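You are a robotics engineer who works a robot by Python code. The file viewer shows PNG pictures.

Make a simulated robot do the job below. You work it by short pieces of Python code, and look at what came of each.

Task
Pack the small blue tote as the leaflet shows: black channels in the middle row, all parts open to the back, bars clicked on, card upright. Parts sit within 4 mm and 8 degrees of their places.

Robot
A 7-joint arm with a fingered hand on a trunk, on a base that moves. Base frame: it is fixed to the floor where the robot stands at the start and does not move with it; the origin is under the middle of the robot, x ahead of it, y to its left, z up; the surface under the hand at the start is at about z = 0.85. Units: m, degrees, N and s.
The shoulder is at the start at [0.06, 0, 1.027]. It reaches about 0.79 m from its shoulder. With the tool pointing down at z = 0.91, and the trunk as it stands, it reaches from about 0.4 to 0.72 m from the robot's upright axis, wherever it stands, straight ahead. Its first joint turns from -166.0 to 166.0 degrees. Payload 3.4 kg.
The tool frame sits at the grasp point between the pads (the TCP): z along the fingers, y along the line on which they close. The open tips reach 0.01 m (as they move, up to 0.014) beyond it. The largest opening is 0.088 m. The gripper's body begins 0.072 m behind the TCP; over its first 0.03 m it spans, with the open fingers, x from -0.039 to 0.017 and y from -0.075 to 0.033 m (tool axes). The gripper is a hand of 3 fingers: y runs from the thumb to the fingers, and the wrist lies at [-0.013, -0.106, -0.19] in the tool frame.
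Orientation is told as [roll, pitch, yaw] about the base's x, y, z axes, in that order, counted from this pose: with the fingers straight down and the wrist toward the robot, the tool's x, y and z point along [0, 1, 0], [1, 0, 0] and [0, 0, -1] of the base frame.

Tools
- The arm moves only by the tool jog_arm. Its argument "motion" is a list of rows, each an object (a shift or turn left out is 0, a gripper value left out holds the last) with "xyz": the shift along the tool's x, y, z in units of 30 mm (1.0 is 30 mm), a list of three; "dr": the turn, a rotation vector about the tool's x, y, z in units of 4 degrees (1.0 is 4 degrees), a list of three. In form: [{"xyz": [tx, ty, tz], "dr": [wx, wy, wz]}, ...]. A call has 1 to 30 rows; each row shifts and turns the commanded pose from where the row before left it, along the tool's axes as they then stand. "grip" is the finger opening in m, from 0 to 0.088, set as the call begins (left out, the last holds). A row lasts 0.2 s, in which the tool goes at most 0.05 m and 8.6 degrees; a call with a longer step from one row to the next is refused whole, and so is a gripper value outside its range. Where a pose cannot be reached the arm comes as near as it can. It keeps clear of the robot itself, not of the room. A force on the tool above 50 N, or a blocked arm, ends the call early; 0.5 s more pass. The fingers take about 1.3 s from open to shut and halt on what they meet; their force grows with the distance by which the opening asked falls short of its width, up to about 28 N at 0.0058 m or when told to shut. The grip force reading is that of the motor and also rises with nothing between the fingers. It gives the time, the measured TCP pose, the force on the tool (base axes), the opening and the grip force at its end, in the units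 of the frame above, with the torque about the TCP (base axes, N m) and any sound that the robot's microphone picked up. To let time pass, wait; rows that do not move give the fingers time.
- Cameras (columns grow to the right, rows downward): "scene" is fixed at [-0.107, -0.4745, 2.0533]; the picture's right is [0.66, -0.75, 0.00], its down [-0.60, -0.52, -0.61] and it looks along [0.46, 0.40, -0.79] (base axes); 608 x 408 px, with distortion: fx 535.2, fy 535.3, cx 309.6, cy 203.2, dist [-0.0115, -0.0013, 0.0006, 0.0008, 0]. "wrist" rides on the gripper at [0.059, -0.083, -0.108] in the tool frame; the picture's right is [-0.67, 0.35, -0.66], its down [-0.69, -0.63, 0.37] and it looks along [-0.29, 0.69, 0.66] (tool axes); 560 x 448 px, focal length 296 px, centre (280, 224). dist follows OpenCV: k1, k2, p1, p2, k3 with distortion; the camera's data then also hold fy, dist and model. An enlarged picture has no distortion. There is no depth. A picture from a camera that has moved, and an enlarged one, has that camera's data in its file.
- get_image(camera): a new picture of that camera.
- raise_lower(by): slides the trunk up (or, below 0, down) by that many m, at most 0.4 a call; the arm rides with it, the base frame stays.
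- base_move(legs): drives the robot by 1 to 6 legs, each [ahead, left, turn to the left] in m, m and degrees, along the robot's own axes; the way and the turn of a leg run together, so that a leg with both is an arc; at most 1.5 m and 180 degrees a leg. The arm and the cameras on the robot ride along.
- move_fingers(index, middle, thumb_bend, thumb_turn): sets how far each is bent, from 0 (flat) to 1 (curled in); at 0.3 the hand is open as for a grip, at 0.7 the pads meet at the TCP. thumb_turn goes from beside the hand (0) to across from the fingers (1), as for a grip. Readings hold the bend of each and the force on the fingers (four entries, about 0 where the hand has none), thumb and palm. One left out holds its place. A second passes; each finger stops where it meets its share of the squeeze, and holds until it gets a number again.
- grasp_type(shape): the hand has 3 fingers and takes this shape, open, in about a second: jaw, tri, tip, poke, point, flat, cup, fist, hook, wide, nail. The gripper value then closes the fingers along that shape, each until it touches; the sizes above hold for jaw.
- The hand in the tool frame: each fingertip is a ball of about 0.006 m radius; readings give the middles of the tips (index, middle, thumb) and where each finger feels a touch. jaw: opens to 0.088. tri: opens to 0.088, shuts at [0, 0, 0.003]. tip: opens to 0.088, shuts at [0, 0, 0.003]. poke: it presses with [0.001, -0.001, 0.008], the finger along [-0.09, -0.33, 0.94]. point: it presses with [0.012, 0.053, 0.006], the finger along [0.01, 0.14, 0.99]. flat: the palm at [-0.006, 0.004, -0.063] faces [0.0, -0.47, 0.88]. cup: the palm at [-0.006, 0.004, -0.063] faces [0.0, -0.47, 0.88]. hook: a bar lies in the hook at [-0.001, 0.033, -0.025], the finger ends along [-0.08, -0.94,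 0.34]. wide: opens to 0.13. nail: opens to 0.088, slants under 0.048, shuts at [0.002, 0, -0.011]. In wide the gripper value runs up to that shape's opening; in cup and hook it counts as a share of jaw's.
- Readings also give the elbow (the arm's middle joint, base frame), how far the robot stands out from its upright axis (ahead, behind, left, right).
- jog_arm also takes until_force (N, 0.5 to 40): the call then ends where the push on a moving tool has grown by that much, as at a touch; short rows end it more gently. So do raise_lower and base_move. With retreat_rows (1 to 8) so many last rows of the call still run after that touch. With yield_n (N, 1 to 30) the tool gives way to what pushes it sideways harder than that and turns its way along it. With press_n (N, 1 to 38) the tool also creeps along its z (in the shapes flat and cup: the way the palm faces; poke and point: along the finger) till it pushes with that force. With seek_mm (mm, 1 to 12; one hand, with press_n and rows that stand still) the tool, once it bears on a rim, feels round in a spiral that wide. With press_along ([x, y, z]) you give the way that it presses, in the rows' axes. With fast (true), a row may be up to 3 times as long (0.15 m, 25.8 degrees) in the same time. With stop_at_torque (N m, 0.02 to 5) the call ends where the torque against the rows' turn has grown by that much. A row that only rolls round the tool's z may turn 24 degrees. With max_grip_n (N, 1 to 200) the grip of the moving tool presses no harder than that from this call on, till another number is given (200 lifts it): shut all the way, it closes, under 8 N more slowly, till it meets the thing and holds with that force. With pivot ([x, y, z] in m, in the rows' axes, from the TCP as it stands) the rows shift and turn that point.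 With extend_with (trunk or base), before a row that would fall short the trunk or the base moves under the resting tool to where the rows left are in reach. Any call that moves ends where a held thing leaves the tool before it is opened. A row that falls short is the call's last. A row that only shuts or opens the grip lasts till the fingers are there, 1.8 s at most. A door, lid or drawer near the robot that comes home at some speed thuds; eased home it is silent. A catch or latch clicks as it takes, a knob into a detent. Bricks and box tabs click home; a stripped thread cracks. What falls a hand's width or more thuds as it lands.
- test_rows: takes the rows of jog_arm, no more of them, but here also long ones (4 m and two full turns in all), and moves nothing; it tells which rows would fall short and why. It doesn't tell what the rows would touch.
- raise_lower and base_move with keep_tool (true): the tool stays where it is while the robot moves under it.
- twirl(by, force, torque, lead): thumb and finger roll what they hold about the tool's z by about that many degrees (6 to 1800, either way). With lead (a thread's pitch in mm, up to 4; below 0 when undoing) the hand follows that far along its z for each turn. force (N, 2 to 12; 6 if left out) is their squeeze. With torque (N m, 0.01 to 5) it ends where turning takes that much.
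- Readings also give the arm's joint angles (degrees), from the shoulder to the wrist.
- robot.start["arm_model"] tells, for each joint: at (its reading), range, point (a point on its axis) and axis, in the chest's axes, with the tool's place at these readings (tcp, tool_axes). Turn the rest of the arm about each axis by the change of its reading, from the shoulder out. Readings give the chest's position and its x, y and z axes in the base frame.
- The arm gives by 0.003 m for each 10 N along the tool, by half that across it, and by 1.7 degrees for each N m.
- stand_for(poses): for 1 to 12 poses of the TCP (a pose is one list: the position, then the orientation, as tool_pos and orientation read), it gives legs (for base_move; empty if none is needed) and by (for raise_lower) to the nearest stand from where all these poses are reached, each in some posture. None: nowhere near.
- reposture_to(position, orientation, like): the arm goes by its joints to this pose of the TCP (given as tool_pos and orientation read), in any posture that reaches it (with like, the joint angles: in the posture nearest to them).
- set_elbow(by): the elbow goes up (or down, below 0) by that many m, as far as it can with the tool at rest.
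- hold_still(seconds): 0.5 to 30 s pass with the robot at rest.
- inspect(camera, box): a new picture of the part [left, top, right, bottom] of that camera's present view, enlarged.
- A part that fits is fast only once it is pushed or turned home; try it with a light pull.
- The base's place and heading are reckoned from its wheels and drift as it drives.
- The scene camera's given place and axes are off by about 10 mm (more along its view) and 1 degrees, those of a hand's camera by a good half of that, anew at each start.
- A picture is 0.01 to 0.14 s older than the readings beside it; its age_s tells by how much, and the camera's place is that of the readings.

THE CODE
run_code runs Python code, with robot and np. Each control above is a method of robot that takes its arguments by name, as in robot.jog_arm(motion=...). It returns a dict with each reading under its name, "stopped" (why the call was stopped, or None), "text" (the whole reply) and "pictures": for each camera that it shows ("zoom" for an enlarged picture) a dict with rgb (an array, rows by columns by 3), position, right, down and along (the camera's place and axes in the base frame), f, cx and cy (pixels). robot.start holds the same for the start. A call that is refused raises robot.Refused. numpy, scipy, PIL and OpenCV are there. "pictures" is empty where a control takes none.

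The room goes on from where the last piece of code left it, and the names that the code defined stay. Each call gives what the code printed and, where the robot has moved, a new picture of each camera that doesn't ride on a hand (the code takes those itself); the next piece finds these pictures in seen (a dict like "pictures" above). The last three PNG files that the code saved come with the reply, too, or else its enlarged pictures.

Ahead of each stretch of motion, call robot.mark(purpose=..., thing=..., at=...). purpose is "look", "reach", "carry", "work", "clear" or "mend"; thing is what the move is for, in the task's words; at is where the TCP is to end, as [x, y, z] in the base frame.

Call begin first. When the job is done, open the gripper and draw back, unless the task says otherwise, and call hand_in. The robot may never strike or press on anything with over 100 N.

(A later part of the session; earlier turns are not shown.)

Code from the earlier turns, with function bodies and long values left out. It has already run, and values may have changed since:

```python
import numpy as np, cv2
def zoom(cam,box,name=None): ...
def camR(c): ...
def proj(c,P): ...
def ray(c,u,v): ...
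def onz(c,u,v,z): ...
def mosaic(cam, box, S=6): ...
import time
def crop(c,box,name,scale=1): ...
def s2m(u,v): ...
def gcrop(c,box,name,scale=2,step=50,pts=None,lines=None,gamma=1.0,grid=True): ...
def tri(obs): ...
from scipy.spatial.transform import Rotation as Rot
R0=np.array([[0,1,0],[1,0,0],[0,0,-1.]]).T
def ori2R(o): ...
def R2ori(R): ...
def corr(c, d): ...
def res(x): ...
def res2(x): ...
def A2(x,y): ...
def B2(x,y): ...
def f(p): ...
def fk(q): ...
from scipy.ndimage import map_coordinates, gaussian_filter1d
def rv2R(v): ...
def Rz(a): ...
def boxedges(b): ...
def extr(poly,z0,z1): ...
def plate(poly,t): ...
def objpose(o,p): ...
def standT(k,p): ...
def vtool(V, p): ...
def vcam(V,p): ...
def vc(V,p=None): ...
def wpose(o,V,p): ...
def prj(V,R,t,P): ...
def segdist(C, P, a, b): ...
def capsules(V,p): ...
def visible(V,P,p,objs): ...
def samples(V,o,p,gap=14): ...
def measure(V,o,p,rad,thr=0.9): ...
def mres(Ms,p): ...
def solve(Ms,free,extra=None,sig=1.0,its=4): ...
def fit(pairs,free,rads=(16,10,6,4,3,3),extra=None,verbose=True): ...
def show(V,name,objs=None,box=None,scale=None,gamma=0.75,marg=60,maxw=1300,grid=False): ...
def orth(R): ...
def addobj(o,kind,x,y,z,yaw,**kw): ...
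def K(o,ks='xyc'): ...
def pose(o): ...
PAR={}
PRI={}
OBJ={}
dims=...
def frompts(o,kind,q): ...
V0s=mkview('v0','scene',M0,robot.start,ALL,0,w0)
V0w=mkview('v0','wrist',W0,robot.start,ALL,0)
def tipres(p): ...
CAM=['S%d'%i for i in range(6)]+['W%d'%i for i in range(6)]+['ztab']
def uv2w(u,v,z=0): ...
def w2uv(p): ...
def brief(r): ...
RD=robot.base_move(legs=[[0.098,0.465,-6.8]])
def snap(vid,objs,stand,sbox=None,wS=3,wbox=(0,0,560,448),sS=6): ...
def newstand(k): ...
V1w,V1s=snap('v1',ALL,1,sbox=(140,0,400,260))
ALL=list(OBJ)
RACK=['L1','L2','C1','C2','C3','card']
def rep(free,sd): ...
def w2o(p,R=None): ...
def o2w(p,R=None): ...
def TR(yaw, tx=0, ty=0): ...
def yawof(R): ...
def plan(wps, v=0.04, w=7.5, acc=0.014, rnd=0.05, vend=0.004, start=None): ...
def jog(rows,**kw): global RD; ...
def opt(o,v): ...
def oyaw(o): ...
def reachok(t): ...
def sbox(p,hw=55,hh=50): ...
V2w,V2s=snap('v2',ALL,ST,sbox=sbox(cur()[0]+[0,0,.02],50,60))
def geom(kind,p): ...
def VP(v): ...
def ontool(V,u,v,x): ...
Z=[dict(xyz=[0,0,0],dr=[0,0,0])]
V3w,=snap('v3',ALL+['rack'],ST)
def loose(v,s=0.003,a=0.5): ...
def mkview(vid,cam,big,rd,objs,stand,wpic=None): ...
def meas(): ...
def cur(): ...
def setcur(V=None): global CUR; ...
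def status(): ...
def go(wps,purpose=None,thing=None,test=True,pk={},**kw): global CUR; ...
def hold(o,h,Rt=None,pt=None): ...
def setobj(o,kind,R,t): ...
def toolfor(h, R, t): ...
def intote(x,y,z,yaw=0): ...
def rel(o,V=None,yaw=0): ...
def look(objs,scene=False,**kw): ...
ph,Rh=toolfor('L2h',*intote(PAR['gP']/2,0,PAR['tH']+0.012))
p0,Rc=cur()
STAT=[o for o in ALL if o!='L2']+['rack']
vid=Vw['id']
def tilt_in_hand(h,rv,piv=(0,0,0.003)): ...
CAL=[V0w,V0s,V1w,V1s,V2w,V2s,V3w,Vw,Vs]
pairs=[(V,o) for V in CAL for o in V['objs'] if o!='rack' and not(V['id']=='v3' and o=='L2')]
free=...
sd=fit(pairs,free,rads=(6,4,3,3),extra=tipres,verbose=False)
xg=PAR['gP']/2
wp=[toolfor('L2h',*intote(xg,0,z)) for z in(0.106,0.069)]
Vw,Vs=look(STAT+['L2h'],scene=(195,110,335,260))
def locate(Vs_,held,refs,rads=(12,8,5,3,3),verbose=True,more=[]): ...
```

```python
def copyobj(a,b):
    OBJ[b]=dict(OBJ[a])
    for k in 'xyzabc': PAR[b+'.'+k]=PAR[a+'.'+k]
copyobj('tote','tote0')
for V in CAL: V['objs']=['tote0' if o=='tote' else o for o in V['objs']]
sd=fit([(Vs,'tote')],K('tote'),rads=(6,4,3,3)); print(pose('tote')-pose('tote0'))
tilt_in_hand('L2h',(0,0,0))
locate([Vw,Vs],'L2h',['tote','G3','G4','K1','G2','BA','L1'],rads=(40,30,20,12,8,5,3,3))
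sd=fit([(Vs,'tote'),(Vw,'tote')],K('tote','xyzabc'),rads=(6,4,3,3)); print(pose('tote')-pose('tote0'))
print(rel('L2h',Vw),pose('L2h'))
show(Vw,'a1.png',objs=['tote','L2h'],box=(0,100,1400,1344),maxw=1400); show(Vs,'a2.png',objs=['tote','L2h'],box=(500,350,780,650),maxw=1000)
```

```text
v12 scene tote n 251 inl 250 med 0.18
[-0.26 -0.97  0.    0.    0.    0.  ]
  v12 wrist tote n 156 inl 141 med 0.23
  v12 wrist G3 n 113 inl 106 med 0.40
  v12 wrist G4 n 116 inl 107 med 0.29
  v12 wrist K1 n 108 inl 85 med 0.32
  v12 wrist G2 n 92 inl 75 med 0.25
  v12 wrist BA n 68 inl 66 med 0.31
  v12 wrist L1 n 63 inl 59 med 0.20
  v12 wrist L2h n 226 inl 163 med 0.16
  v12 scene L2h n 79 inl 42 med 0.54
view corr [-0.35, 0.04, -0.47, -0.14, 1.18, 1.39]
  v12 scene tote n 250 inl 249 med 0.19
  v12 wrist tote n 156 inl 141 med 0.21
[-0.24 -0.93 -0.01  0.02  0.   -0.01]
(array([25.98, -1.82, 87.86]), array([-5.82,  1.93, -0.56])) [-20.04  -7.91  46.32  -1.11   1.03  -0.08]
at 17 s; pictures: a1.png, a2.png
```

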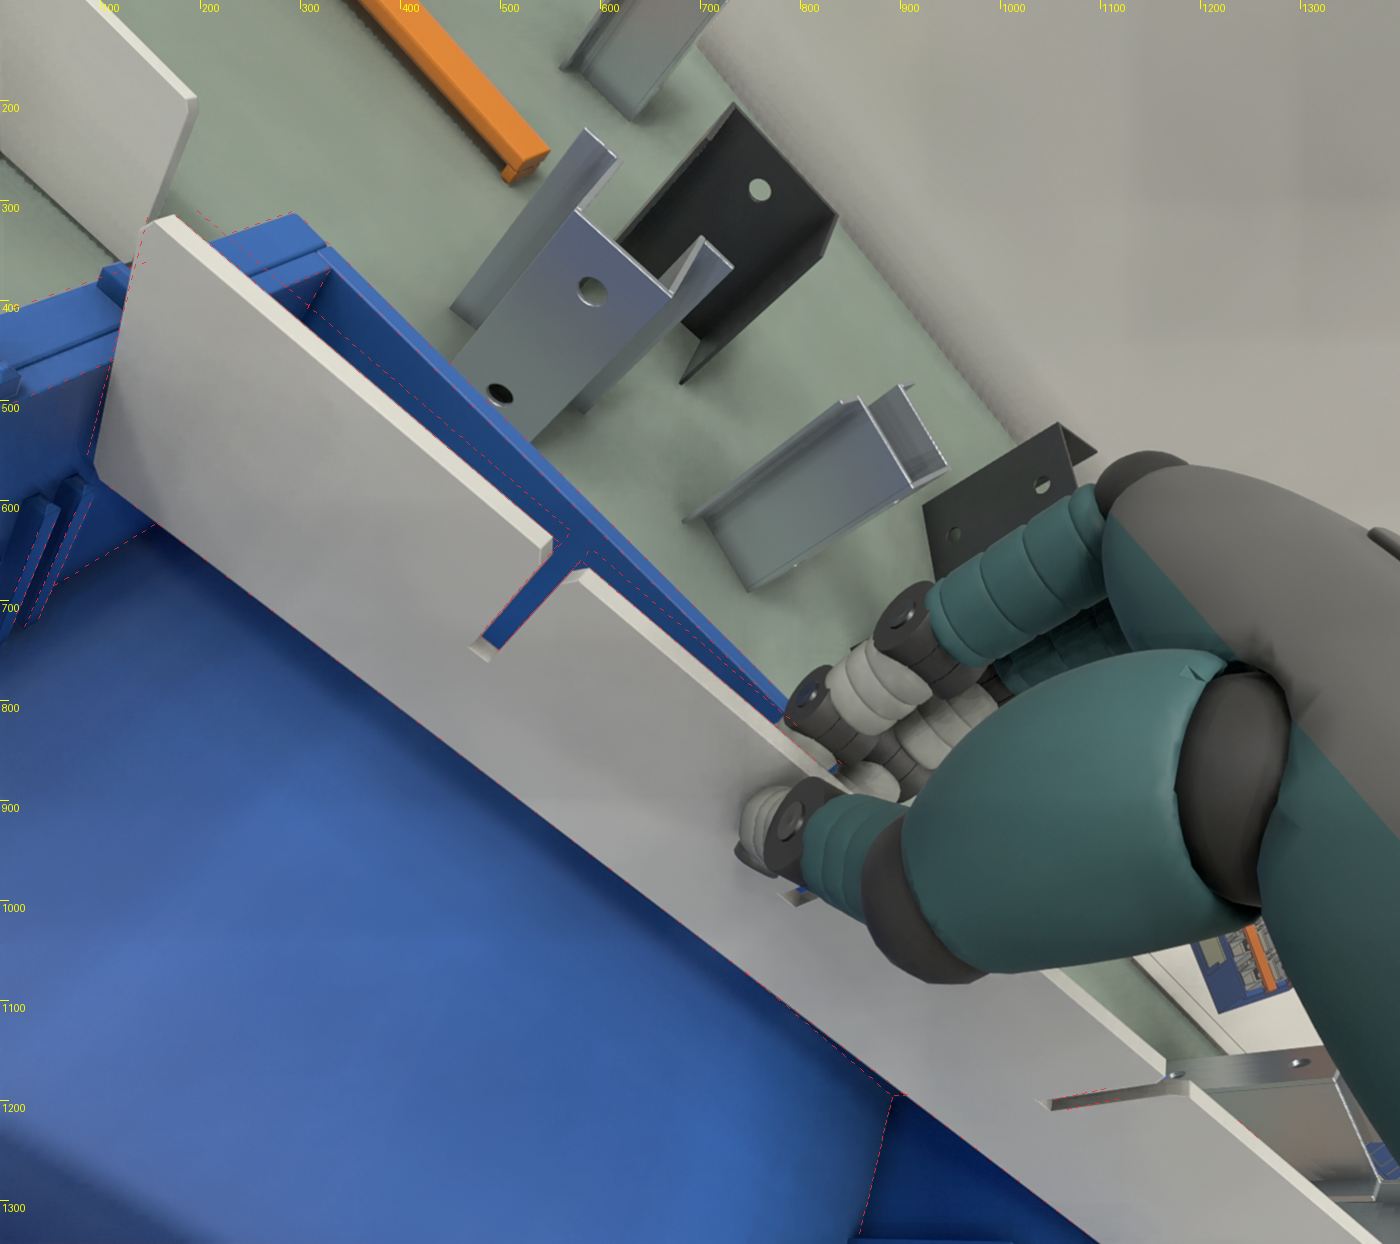

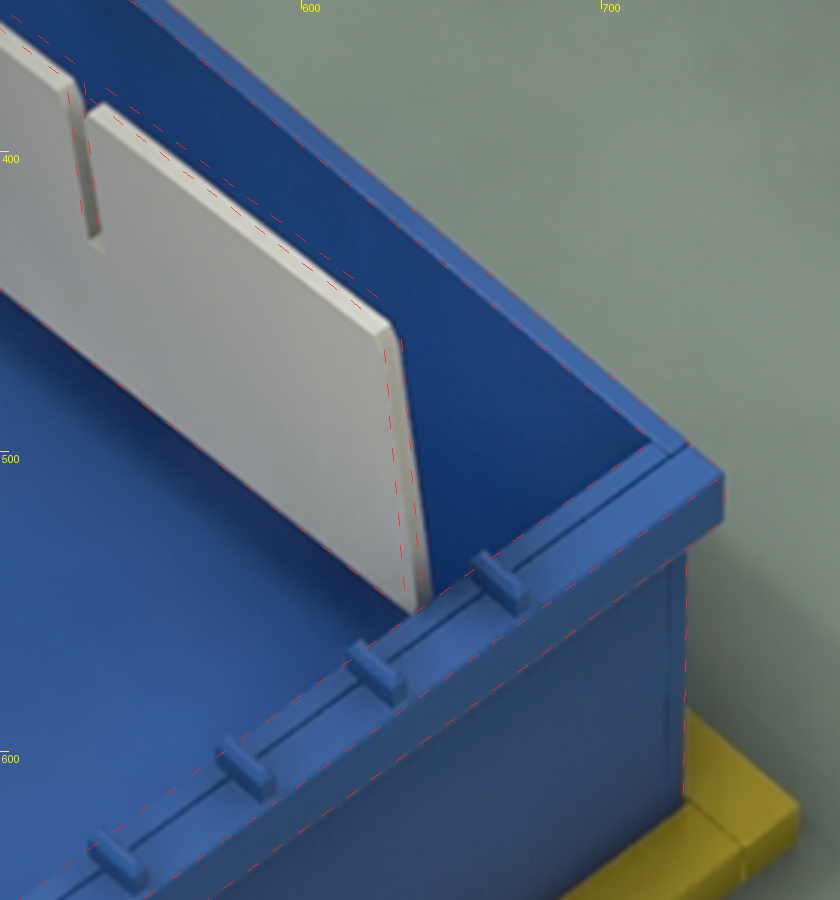

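```python
src4=r'''
def measure(V,o,p,rad,thr=0.9):
    ei,ss,uv,tg=samples(V,o,p)
    if len(ei)==0: return None
    nr=np.stack([-tg[:,1],tg[:,0]],1); k=np.arange(-rad-4,rad+4.01,0.5); tt=np.arange(-4,4.1,2)
    X=uv[:,None,None,:]+k[None,:,None,None]*nr[:,None,None,:]+tt[None,None,:,None]*tg[:,None,None,:]
    n=len(ei); Xf=X.reshape(n,-1,2).astype(np.float32)
    pr=cv2.remap(V['rgb'],Xf[...,0],Xf[...,1],cv2.INTER_LINEAR,borderMode=cv2.BORDER_REPLICATE).reshape(n,len(k),len(tt),3).astype(np.float32).mean(2)
    blue=(pr[...,2]>1.55*pr[...,0]+6)&(pr[...,2]>1.2*pr[...,1]); orange=(pr[...,0]>1.8*pr[...,2]+8)&(pr[...,0]>1.3*pr[...,1])
    teal=(pr[...,1]>1.35*pr[...,0]+3)&~blue; dark=(pr.max(2)<75)&~blue&~teal
    kd=OBJ[o]['kind']
    own=blue if kd=='tote' else orange if kd=='bar' else dark if kd=='chan' else ~(blue|teal)
    okc=(np.roll(own,5,1)|np.roll(own,-5,1))&~(np.roll(teal,5,1)&np.roll(teal,8,1))&~(np.roll(teal,-5,1)&np.roll(teal,-8,1))
    pr=255*(pr/255)**0.7
    g=np.linalg.norm(gaussian_filter1d(pr,2.0,axis=1,order=1)*2,axis=2)
    pk=np.zeros_like(g); pk[:,1:-1]=(g[:,1:-1]>=g[:,:-2])&(g[:,1:-1]>g[:,2:]); pk[:,np.abs(k)>rad]=0
    sc=okc*pk*np.minimum(g,14)**0.7*np.exp(-0.5*(k/(0.6*rad))**2)[None]
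    j=sc.argmax(1).clip(1,len(k)-2); ar=np.arange(n); gm=g[ar,j]; ok=(sc[ar,j]>0)&(gm>thr)
    den=g[ar,j-1]-2*gm+g[ar,j+1]; off=k[j]+0.25*(g[ar,j-1]-g[ar,j+1])/np.where(np.abs(den)>1e-6,den,-1)
    if ok.sum()==0: return None
    w=np.minimum(gm/6,1)**0.7
    return dict(V=V,o=o,ei=ei[ok],ss=ss[ok],m=(uv+off[:,None]*nr)[ok],nr=nr[ok],w=w[ok],ntot=n)
def score(pairs):
    s=0;n=0
    for V,o in pairs:
        M=measure(V,o,PAR,3)
        if M: r=mres([M],PAR); s+=(M['w']*np.exp(-0.5*(r/1.0)**2)).sum(); n+=M['ntot']
    return s,n
def msfit(Vs_,h,n=10,ang=(4,4,1.5),tr=0.001,keys='xyzabc',rads=(20,12,8,5,3),seed=0):
    rng=np.random.default_rng(seed); pairs=[(V,h) for V in Vs_]; best=None; held=OBJ[h].get('held')
    base=(dict(OBJ[h]),{k:PAR[k] for k in K(h,'xyzabc')}); log=[]
    for i in range(n):
        if i>n//2: src_=best[1:]; f=0.4
        else: src_=base; f=1
        OBJ[h]=dict(src_[0]); PAR.update(src_[1])
        if i:
            if held: tilt_in_hand(h,f*rng.normal(size=3)*ang)
            else:
                for k,a in zip('abc',ang):
                    if k in keys: PAR[h+'.'+k]+=np.radians(f*a*rng.normal())
            for k in 'xyz':
                if k in keys: PAR[h+'.'+k]+=f*tr*rng.normal()
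        try: fit(pairs,K(h,keys),rads=rads,verbose=False)
        except Exception as e: continue
        s,m=score(pairs); log.append((round(s),m))
        if best is None or s-0.15*m>best[0]: best=(s-0.15*m,dict(OBJ[h]),{k:PAR[k] for k in K(h,'xyzabc')})
    OBJ[h]=best[1]; PAR.update(best[2]); print('msfit',h,log)
'''
open('fitlib2.py','w').write(src4); exec(src4)
t0=time.time()
msfit([Vw,Vs],'L2h',ang=(3,2,1)); print(time.time()-t0)
locate([Vw,Vs],'L2h',['tote','G3','G4','K1','G2','BA','L1'],rads=(5,3,3))
print(rel('L2h',Vw),pose('L2h'))
show(Vw,'a1.png',objs=['tote','L2h'],box=(0,100,1400,1344),maxw=1200); show(Vs,'a2.png',objs=['tote','L2h'],box=(500,350,780,650),maxw=800)
```

```text
msfit L2h [(186, 305), (186, 305), (186, 305), (281, 310), (184, 307), (281, 310), (281, 310), (281, 310), (281, 310), (281, 310)]
2.8383095264434814
  v12 wrist tote n 160 inl 145 med 0.21
  v12 wrist G3 n 113 inl 107 med 0.40
  v12 wrist G4 n 116 inl 107 med 0.31
  v12 wrist K1 n 108 inl 87 med 0.32
  v12 wrist G2 n 92 inl 77 med 0.30
  v12 wrist BA n 68 inl 66 med 0.29
  v12 wrist L1 n 62 inl 59 med 0.22
  v12 wrist L2h n 231 inl 227 med 0.35
  v12 scene L2h n 79 inl 79 med 0.16
view corr [-0.31, 0.02, -0.47, 0.04, 1.36, 1.45]
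(array([27.45, -2.08, 85.28]), array([-5.77, -0.32, -0.42])) [-20.31  -6.75  49.02   0.04  -4.9   -0.98]
at 17 s; pictures: a1.png, a2.png
```

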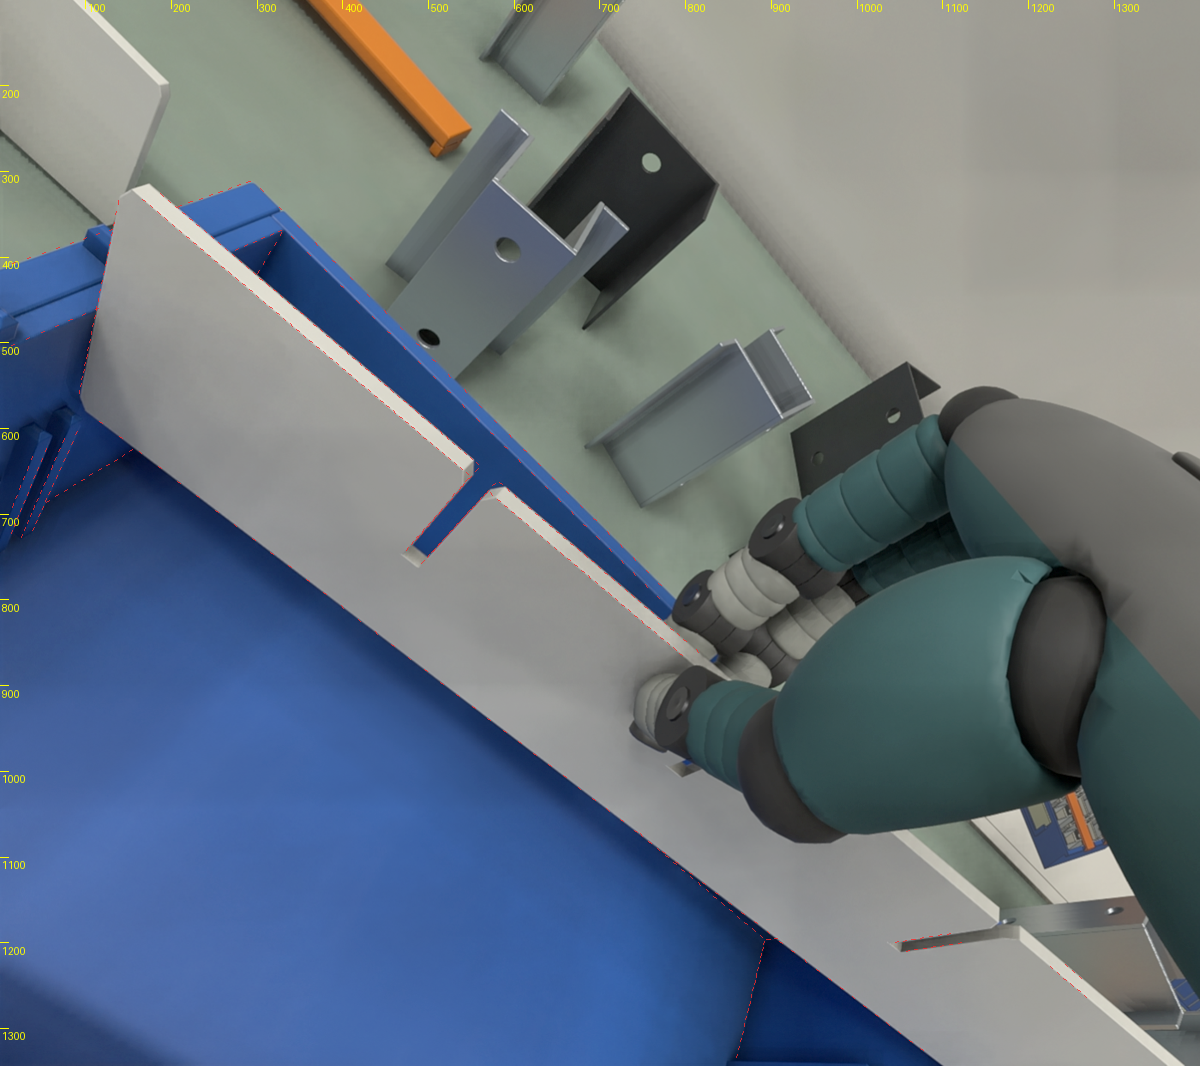

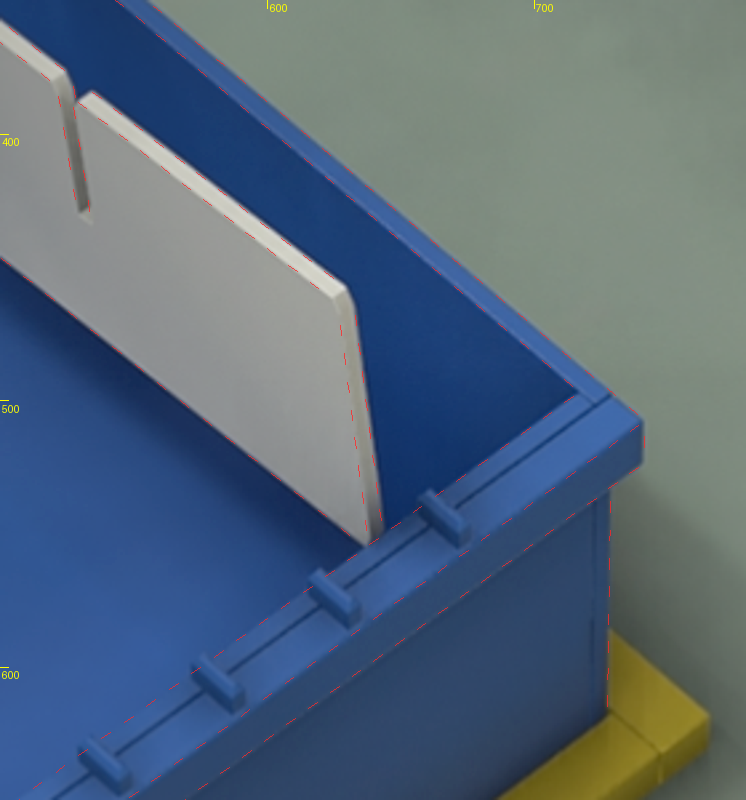

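```python
def tp(h,x,y,z,a=0,b=0,yaw=0):
    R,t=intote(x,y,z); return toolfor(h,R@rv2R(np.radians([a,b,0]))@Rz(np.radians(yaw)),t)
fine=dict(v=0.006,w=1.5,acc=0.004,rnd=0.002,vend=0.002)
go([tp('L2h',xg,0.0003,0.097,a=-2.5)],'mend','long divider',pk=fine)
REF=['tote','G3','G4','K1','G2','BA','L1']
def check(h,objs,refs,scene=(215,130,325,230),yaw=0,ms=6,pic=True,tote=True,ang=(2,2,1),**kw):
    global Vw,Vs
    Vw,Vs=look(objs+[h],scene=scene,**kw)
    if tote:
        b=pose('tote'); PRI['tote.x']=(PAR['tote.x'],.0006);PRI['tote.y']=(PAR['tote.y'],.0006);PRI['tote.c']=(PAR['tote.c'],.003)
        fit([(Vs,'tote')],K('tote'),rads=(5,3,3),verbose=False); print('tote moved',(pose('tote')-b)[[0,1,5]])
    loose(Vw['id'],0.001,0.12); fit([(Vw,o) for o in refs],VP(Vw['id']),rads=(14,9,5,3),verbose=False)
    msfit([Vw,Vs],h,n=ms,ang=ang)
    locate([Vw,Vs],h,refs,rads=(4,3,3),verbose=False)
    print('scores',[(o,*[round(a) for a in score([(Vw,o)])]) for o in refs+[h]],'scene',[round(a) for a in score([(Vs,h)])])
    print('in tote',*rel(h,Vw,yaw))
    if pic:
        show(Vw,'a1.png',objs=['tote',h],box=(0,100,1400,1344),maxw=1000)
check('L2h',STAT,REF)
```

```text
stopped None t 18.3 world [535.5 240.  999. ] ori [ 2.78 -5.45 -5.75] F [-0.1, 0.5, -0.7] T [0.02, -0.01, -0.02] w 0.0001 28.1 ff [17.0, 9.6, 0.0, 0.0, 26.6, 0.1] q [13.5, -1.5, -24.0, 118.4, 45.8, 38.0, -68.4] chest 1.0256 {'touch': [[0.0049, 0.0009, 0.0033], [-0.0099, -0.0001, 0.0027], [0.0008, -0.0034, 0.0017]]}
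  rows 4 miss [-0.76 -2.3   1.43] [-0.06  0.06 -0.18]
tote moved [-0.05 -0.02  0.02]
msfit L2h [(140, 332), (141, 332), (96, 325), (141, 332), (140, 332), (141, 332)]
view corr [0.83, -0.11, 0.33, 0.6, -0.3, -0.48]
scores [('tote', 79, 103), ('G3', 91, 108), ('G4', 89, 113), ('K1', 89, 108), ('G2', 76, 96), ('BA', 78, 89), ('L1', 36, 39), ('L2h', 82, 247)] scene [63, 85]
in tote [24.51  1.02 95.75] [ 1.64  0.32 -0.06]
at 18 s; pictures: scene, a1.png
```

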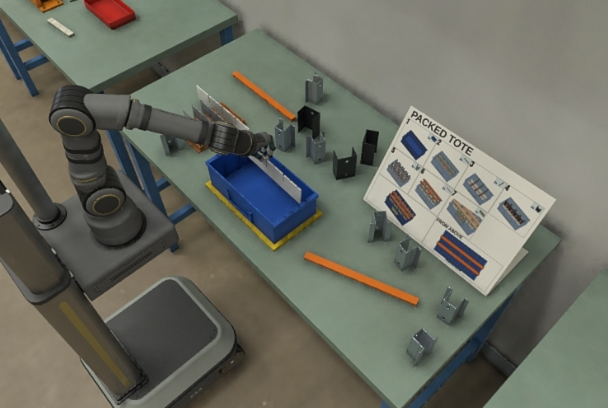

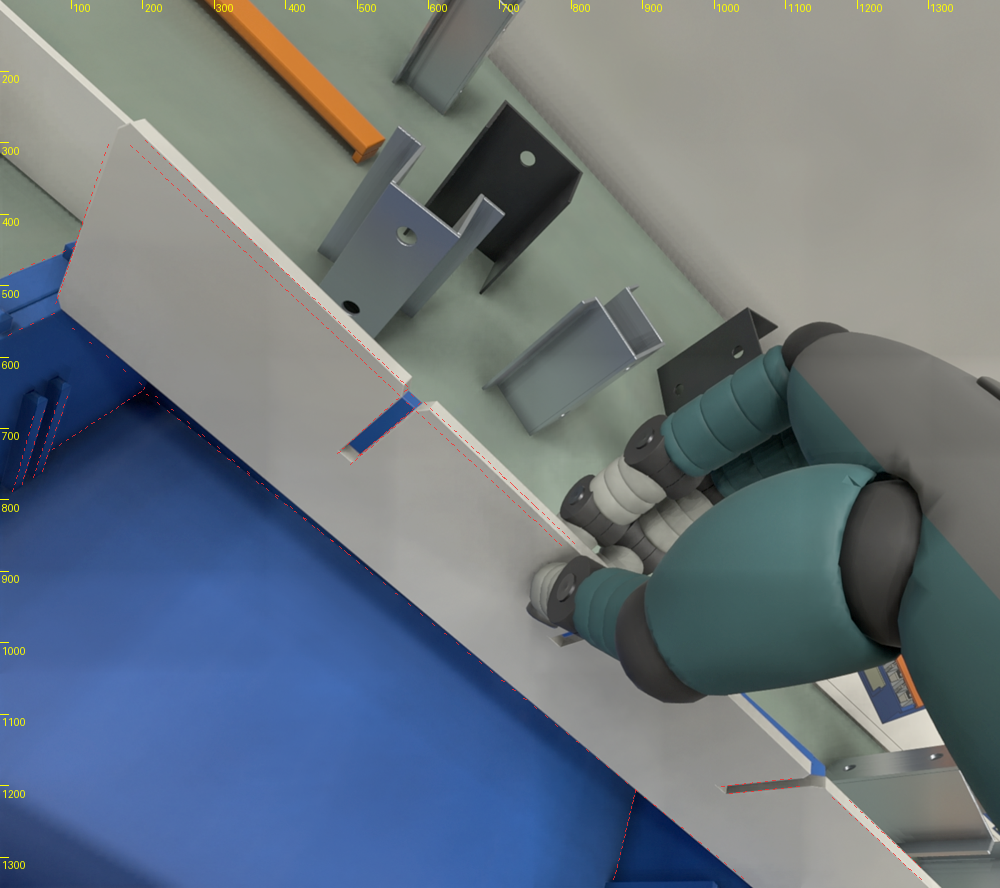

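```python
tilt_in_hand('L2h',(0,-1.5,0))
msfit([Vw,Vs],'L2h',n=14,ang=(2,2,1),seed=1)
locate([Vw,Vs],'L2h',REF,rads=(4,3,3),verbose=False); print(score([(Vw,'L2h')]),score([(Vs,'L2h')]))
def inhand(h):
    R,t=objpose(h,PAR); return (t*1000).round(2),np.degrees(Rot.from_matrix(R@R0).as_rotvec()).round(2)
print(rel('L2h',Vw),inhand('L2h'))
show(Vw,'a1.png',objs=['tote','L2h'],box=(0,100,1400,1344),maxw=1000); show(Vs,'a2.png',objs=['tote','L2h'],maxw=1000)
```

```text
msfit L2h [(146, 332), (300, 326), (146, 332), (146, 332), (145, 332), (174, 321), (146, 332), (146, 332), (300, 326), (300, 326), (300, 326), (300, 326), (300, 326), (300, 326)]
view corr [0.82, -0.12, 0.32, 0.61, -0.35, -0.42]
(np.float64(223.28936145249583), 244) (np.float64(76.30870805013141), 82)
(array([24.32,  1.55, 97.13]), array([ 2.46,  0.77, -0.16])) (array([-16.73,  -7.32,  50.79]), array([ 6.17, -0.4 ,  1.82]))
at 18 s; pictures: a1.png, a2.png
```

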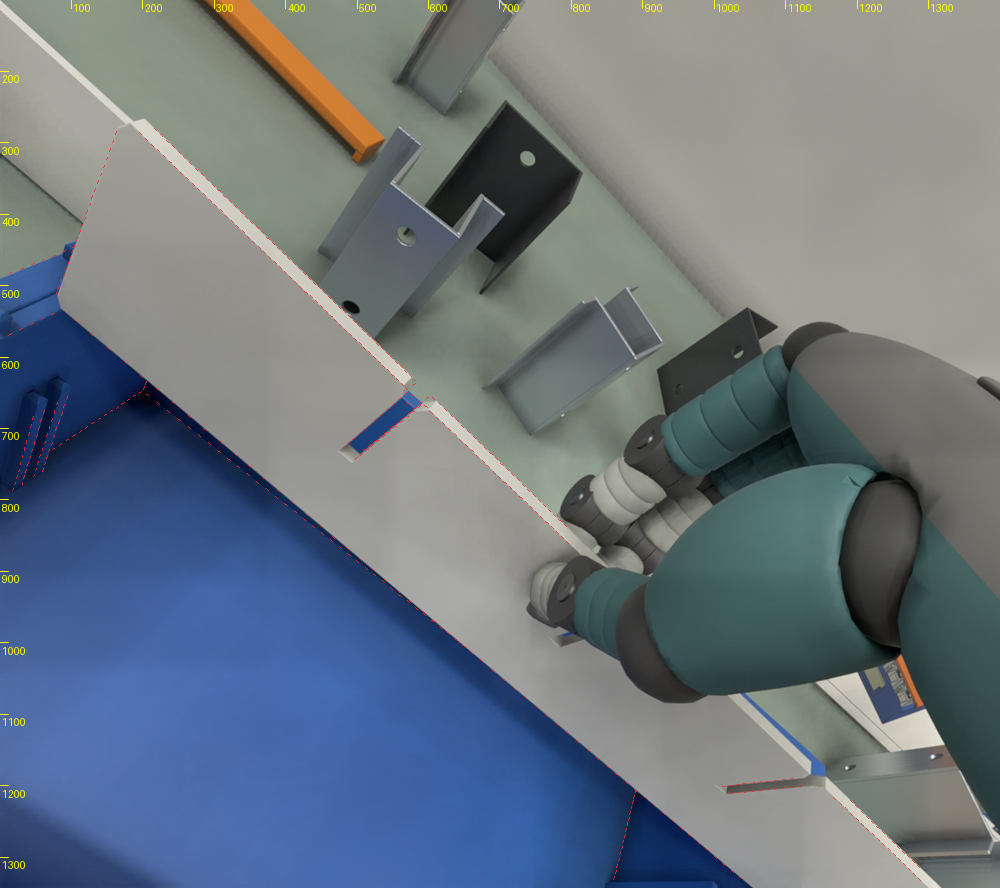

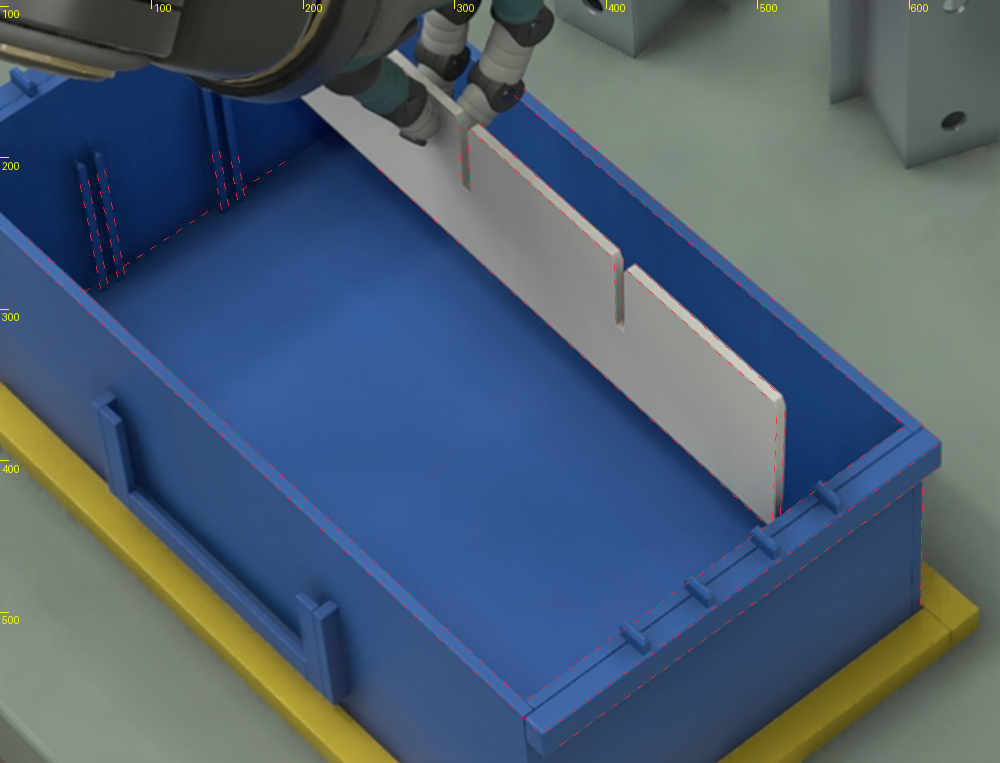

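```python
def cmdpos():
    _,R=w2o(*meas()); tipsT=np.array(RD['fingertips'])@R.T; lo=np.full(3,-9.);hi=np.full(3,9.); key='fingertips at the last pose, as now bent (base frame)'
    est=[]
    for k in range(5):
        d=np.ones(3)*k*0.0002
        t=robot.test_rows(motion=[dict(xyz=list(R.T@d/0.03),dr=[0,0,0])]); est.append((np.array(t[key])-tipsT-d).mean(0))
    return o2w(np.mean(est,0))
c=cmdpos(); print(c*1000,(cur()[0]-c)*1000,(meas()[0]-c)*1000)
```

```text
[534.1094 239.289  998.9338] [2.231  0.5559 0.4121] [1.4081 0.678  0.0878]
at 18 s; pictures: scene
```

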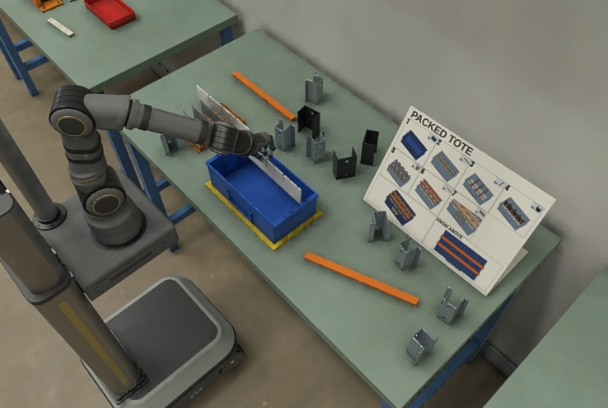

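```python
LOG=[]
def logoff():
    c=cmdpos(); print('vis-cmd',((cur()[0]-c)*1000).round(2),'read-cmd',((meas()[0]-c)*1000).round(2))
go([tp('L2h',xg,-0.0003,0.0968,a=2.0),tp('L2h',xg,-0.0002,0.090,a=0.8),tp('L2h',xg,0,0.085,a=0.2)],'carry','long divider',pk=dict(v=0.003,w=0.6,acc=0.003,rnd=0.001,vend=0.002),until_force=3)
check('L2h',STAT,REF); logoff(); print(inhand('L2h'))
```

```text
stopped None t 20.1 world [534.5 240.3 987.8] ori [ 1.   -6.09 -5.11] F [0.1, -0.1, -0.1] T [0.01, 0.01, 0.01] w 0.0001 27.9 ff [16.8, 10.1, 0.0, 0.0, 26.9, 0.0] q [13.2, -1.7, -23.9, 121.1, 48.3, 34.9, -72.8] chest 1.0256 {'touch': [[0.0053, 0.0012, 0.0028], [-0.0098, 0.0005, 0.003], [-0.0012, -0.0017, 0.0024]]}
  rows 7 miss [-1.36 -0.1   1.21] [0.48 0.05 0.34]
tote moved [-0.01  0.    0.  ]
msfit L2h [(296, 330), (296, 330), (296, 330), (139, 327), (296, 330), (296, 330)]
view corr [0.3, 0.35, -0.17, -0.2, 0.36, -0.73]
scores [('tote', 116, 141), ('G3', 94, 111), ('G4', 87, 113), ('K1', 83, 103), ('G2', 74, 98), ('BA', 67, 77), ('L1', 45, 51), ('L2h', 221, 247)] scene [79, 83]
in tote [23.4   0.33 85.96] [0.73 0.4  1.13]
vis-cmd [1.21 0.34 1.65] read-cmd [ 0.91 -0.01  1.82]
(array([-16.92,  -7.3 ,  50.73]), array([ 6.45, -0.28,  1.  ]))
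at 20 s; pictures: scene, a1.png
```

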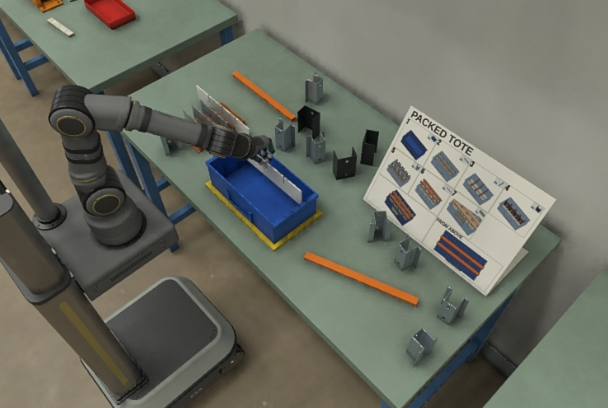

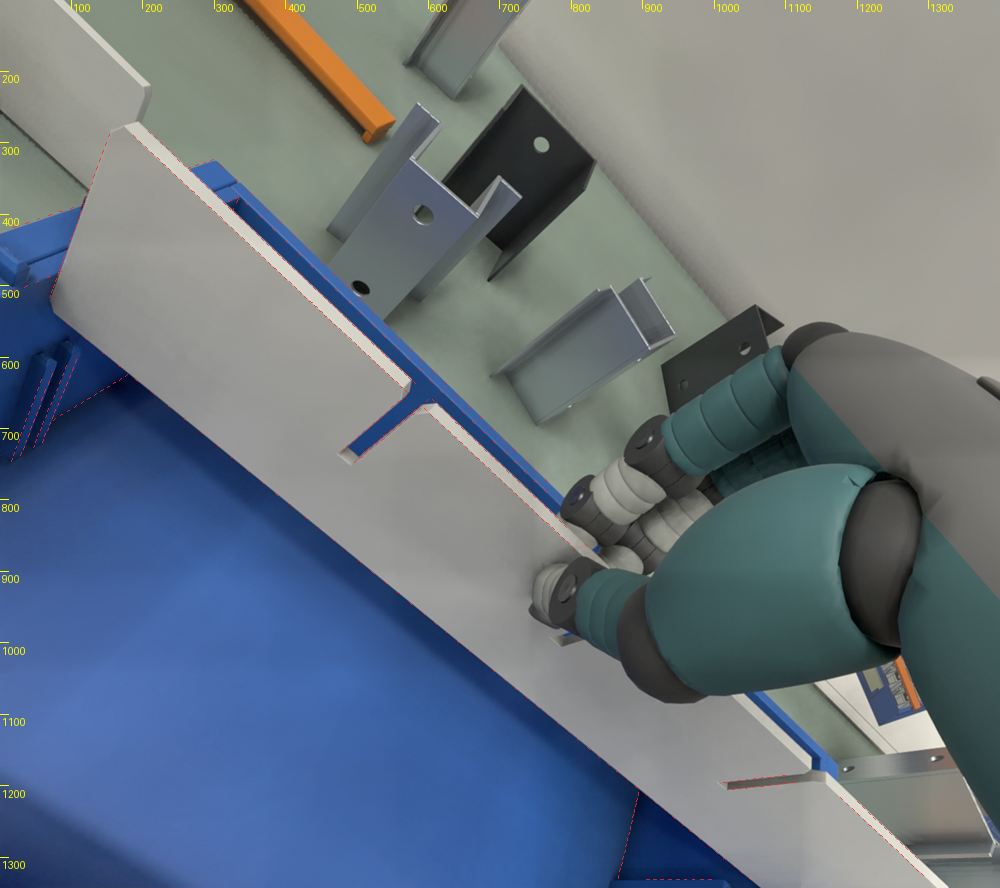

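```python
go([tp('L2h',xg,0,0.077),tp('L2h',xg,0,0.069)],'carry','long divider',pk=dict(v=0.004,w=0.6,acc=0.003,rnd=0.001,vend=0.002),until_force=3)
check('L2h',STAT,REF,pic=False); logoff(); print(inhand('L2h'))
show(Vw,'a1.png',objs=['tote','L2h'],box=(0,400,300,750),maxw=1000)
show(Vw,'a2.png',objs=['tote','L2h'],box=(800,1100,1300,1344),maxw=1000)
```

```text
stopped None t 21.7 world [535.1 240.6 970.7] ori [ 0.04 -6.42 -6.04] F [0.3, 0.7, 0.1] T [-0.01, -0.01, 0.0] w 0.0001 28.2 ff [16.6, 10.8, 0.0, 0.0, 27.5, 0.0] q [12.9, -0.5, -23.8, 123.6, 53.1, 31.2, -77.8] chest 1.0256 {'touch': [[0.005, 0.0003, 0.0024], [-0.0107, 0.0002, 0.0025], [-0.0012, -0.0027, 0.002]]}
  rows 6 miss [-0.73 -0.22  0.19] [-0.2   0.05  0.13]
tote moved [0.01 0.   0.  ]
msfit L2h [(289, 321), (289, 321), (289, 321), (131, 317), (289, 321), (289, 321)]
view corr [0.09, -0.22, -0.61, -0.01, -0.55, 0.09]
scores [('tote', 133, 160), ('G3', 93, 111), ('G4', 86, 115), ('K1', 75, 105), ('G2', 58, 81), ('BA', 51, 64), ('L1', 45, 53), ('L2h', 221, 249)] scene [70, 73]
in tote [23.81 -0.48 68.71] [-0.05  0.03 -0.02]
vis-cmd [ 0.63 -0.05  1.24] read-cmd [0.54 0.17 1.85]
(array([-16.7 ,  -7.45,  50.65]), array([ 6.49, -0.13,  1.16]))
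at 22 s; pictures: scene, a1.png, a2.png
```

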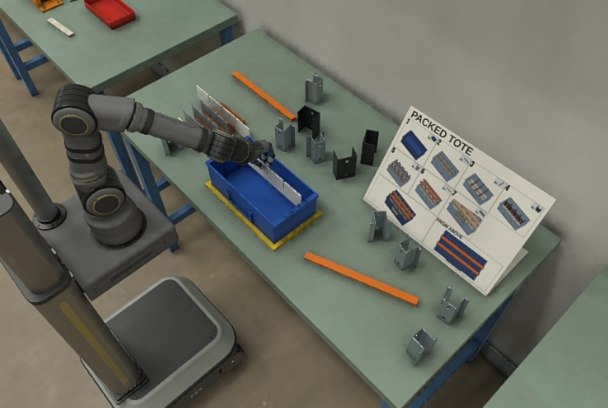

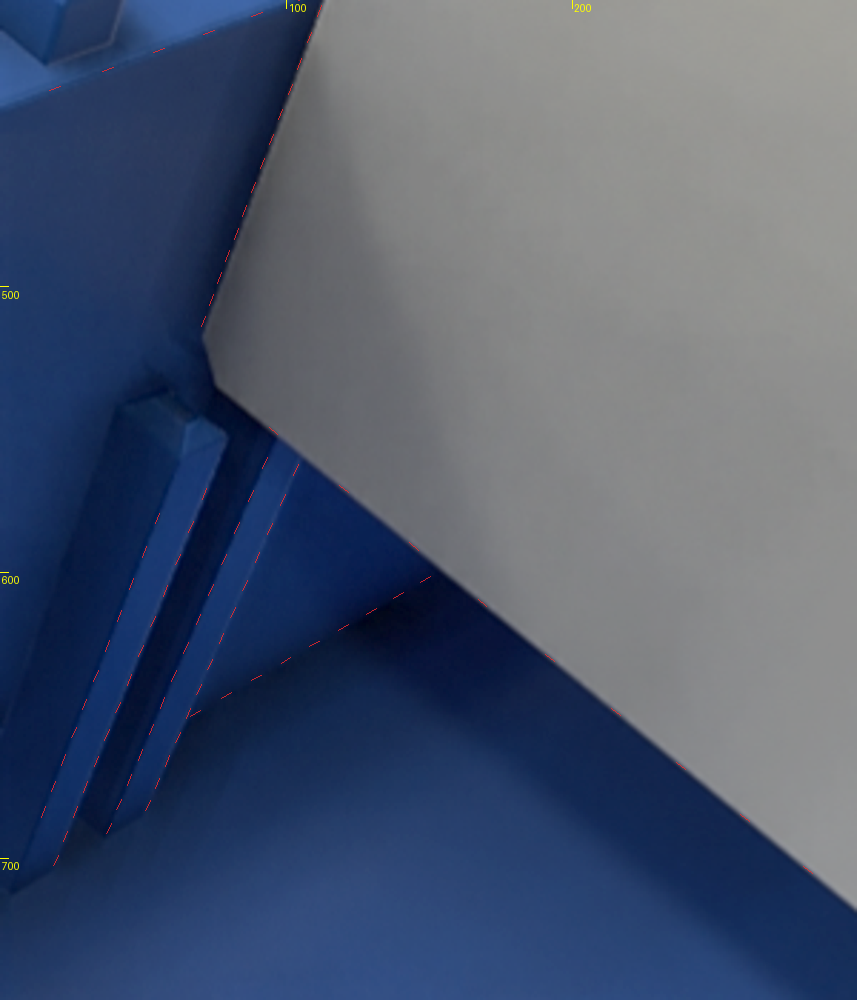

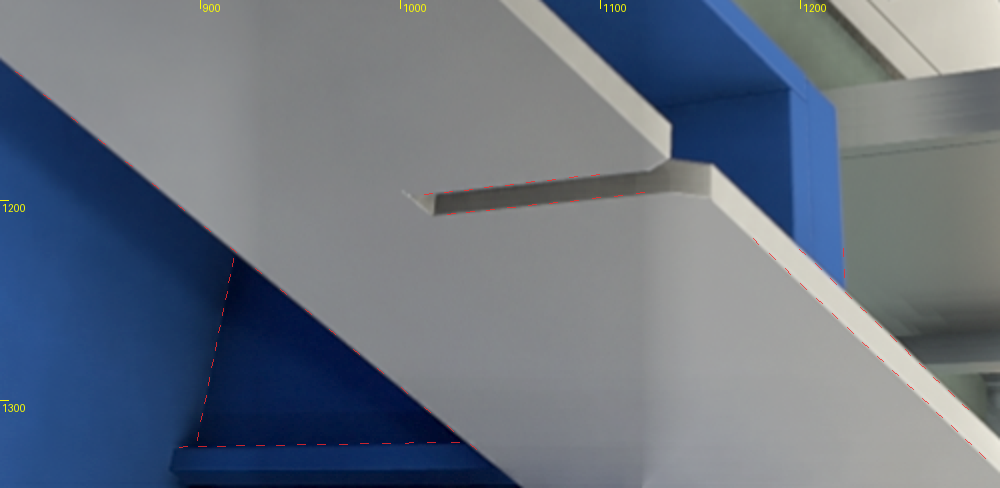

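```python
go([tp('L2h',xg+0.0002,0,0.066),tp('L2h',xg+0.0002,0,0.054)],'carry','long divider',pk=dict(v=0.004,w=0.6,acc=0.003,rnd=0.001,vend=0.002),until_force=3)
check('L2h',STAT,REF,pic=False); print(inhand('L2h'))
show(Vw,'a1.png',objs=['tote','L2h'],box=(0,200,500,750),maxw=800)
```

```text
stopped None t 23.1 world [535.5 240.6 954.8] ori [ 0.03 -6.41 -6.05] F [-0.2, -0.2, -0.6] T [0.0, -0.01, 0.01] w 0.0001 28.4 ff [16.8, 10.7, 0.0, 0.1, 27.5, 0.1] q [13.0, 1.4, -23.8, 124.9, 58.4, 29.9, -83.2] chest 1.0256 {'touch': [[0.0046, 0.0011, 0.0027], [-0.0097, -0.0006, 0.0031], [-0.0016, -0.0032, 0.002]]}
  rows 5 miss [-0.61 -0.12 -0.61] [-0.05  0.08 -0.03]
tote moved [0.   0.01 0.  ]
msfit L2h [(277, 311), (277, 311), (277, 311), (124, 307), (277, 311), (277, 311)]
view corr [0.68, 0.34, -0.28, -0.08, -0.73, 0.28]
scores [('tote', 132, 168), ('G3', 89, 106), ('G4', 86, 119), ('K1', 77, 105), ('G2', 45, 63), ('BA', 45, 53), ('L1', 31, 37), ('L2h', 217, 246)] scene [62, 65]
in tote [24.45 -0.17 53.21] [-0.36  0.31 -0.09]
(array([-17.04,  -7.69,  50.55]), array([ 6.77, -0.44,  1.21]))
at 23 s; pictures: scene, a1.png
```

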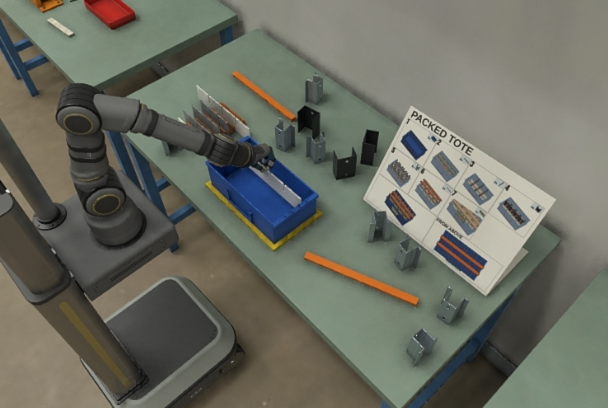

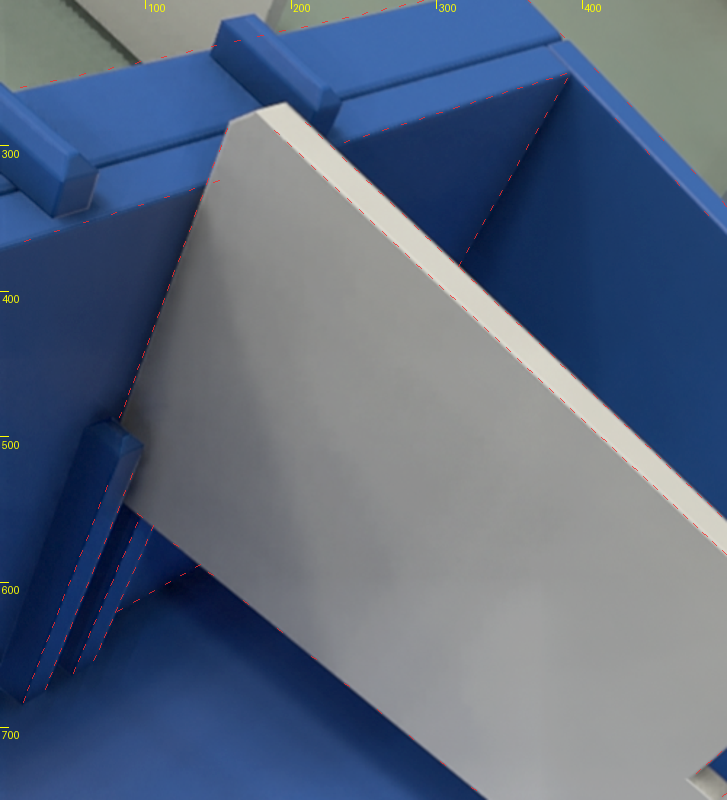

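```python
p0,Rc=cur()
go([(p0+[0,0,-0.051],None)],'carry','long divider',pk=dict(v=0.005,acc=0.004,vend=0.002),until_force=6)
check('L2h',STAT,REF[:4],pic=True); print(inhand('L2h'))
```

```text
stopped stopped in row 12: the force on the tool changed by as much as was asked; the commanded pose now lies on the row's line, as far along as the tool got t 26.4 world [536.1 239.9 906.6] ori [-0.04 -6.49 -6.04] F [0.1, 1.4, 2.5] T [0.03, -0.01, 0.01] w 0.0001 28.0 ff [16.5, 11.7, 0.0, 0.1, 28.7, 0.0] q [15.1, 8.4, -22.4, 127.5, 77.0, 28.3, -102.6] chest 1.0256 {'touch': [[0.005, -0.0001, 0.0027], [-0.0089, 0.0007, 0.0028], [-0.0012, -0.0034, 0.002]], 'stopped in row 12': "the force on the tool changed by as much as was asked; the commanded pose now lies on the row's line, as far along as the tool got"}
  rows 12 miss [-0.11 -1.06  3.09] [-0.07 -0.04 -0.02]
tote moved [0.01 0.02 0.  ]
msfit L2h [(256, 288), (256, 288), (256, 288), (104, 220), (256, 288), (256, 288)]
view corr [0.3, 0.21, 0.23, 0.14, 0.74, 0.39]
scores [('tote', 80, 111), ('G3', 65, 82), ('G4', 60, 83), ('K1', 62, 91), ('L2h', 206, 233)] scene [52, 55]
in tote [24.32 -0.48  5.76] [0.03 0.49 0.04]
(array([-16.43,  -8.07,  50.28]), array([6.95, 0.02, 1.12]))
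at 26 s; pictures: scene, a1.png
```

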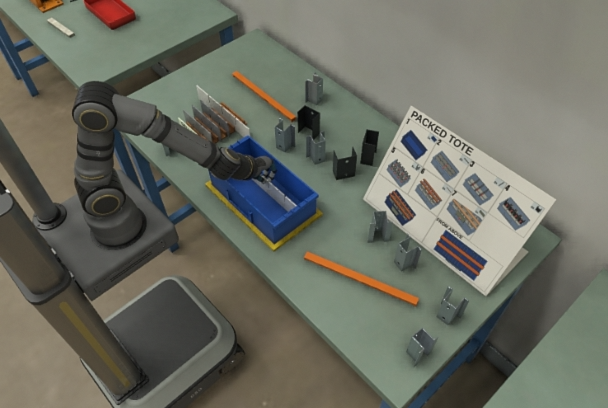

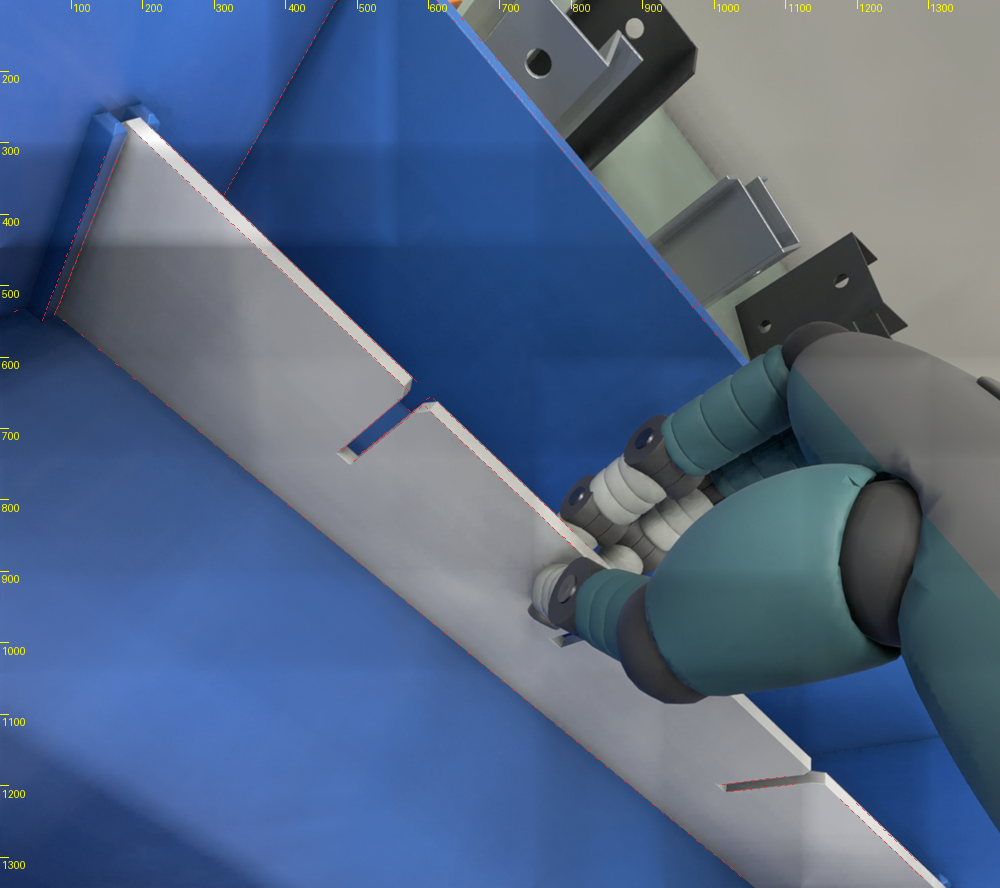

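```python
setobj('L2t','long',*wpose('L2h',Vw,PAR)); PAR['L2t.a']=PAR['L2t.b']=0
def release(w=0.014,thing='',n=1):
    robot.mark(purpose='clear',thing=thing,at=[round(float(a),4) for a in w2o(cur()[0])])
    jog(Z*n,grip=w)
def natural(h,kind,pos,rv):
    addobj(h,kind,*(np.array(pos)/1000),0,held=True,R0=rv2R(np.radians(rv))@R0.T)
natural('L1h','long',(-17,-7.3,50.6),(6.2,0,1.2))
release(0.014,'long divider')
STAT=[o for o in STAT]+['L2t']
setcur(); p0,Rc=cur()
pg,Rg=toolfor('L1h',*objpose('L1',PAR))
go([([p0[0]-0.003,p0[1],1.0],None),([pg[0],pg[1],1.0],Rg),(pg+[0,0,0.03],None)],'reach','long divider',pk=dict(rnd=0.04))
def relook(refs,objs=None,pic=None,**kw):
    global Vw
    Vw,=look(objs or STAT,**kw); loose(Vw['id'],0.001,0.12)
    fit([(Vw,o) for o in refs],VP(Vw['id']),rads=(16,10,6,4,3),verbose=False); setcur(Vw)
    print('view corr',[round(PAR[k]*1000,2) for k in VP(Vw['id'])],[(o,*[round(a) for a in score([(Vw,o)])]) for o in refs])
    if pic: show(Vw,'a1.png',box=(0,0,1680,1344),maxw=pic)
relook(['L1','C3','C2','BA','G3'],pic=1000)
```

```text
stopped None t 27.5 world [536.6 240.9 905.9] ori [-0.04 -6.41 -6.03] F [0.5, -0.5, -0.2] T [0.02, 0.0, -0.01] w 0.0137 0.0 ff [0.1, 0.0, 0.0, 0.0, 0.1, 0.0] q [15.0, 8.4, -22.3, 127.6, 77.1, 28.2, -102.6] chest 1.0256 {'mean force': [0.01, 0.37, 1.43]}
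stopped None t 31.9 world [667.5 558.8 938.4] ori [-0.08 -6.41 -6.05] F [-0.7, 0.8, 0.2] T [-0.02, 0.0, -0.03] w 0.0137 0.0 ff [0.1, 0.0, 0.0, 0.0, 0.0, 0.1] q [-6.8, 15.9, 17.8, 110.5, -59.0, 22.8, 71.0] chest 1.0256 {}
  rows 16 miss [2.08 0.58 2.28] [-0.05 -0.28 -0.08]
view corr [0.46, -0.3, 0.03, 1.0, -1.53, 0.84] [('L1', 196, 216), ('C3', 109, 123), ('C2', 42, 48), ('BA', 90, 110), ('G3', 30, 33)]
at 32 s; pictures: scene, a1.png
```

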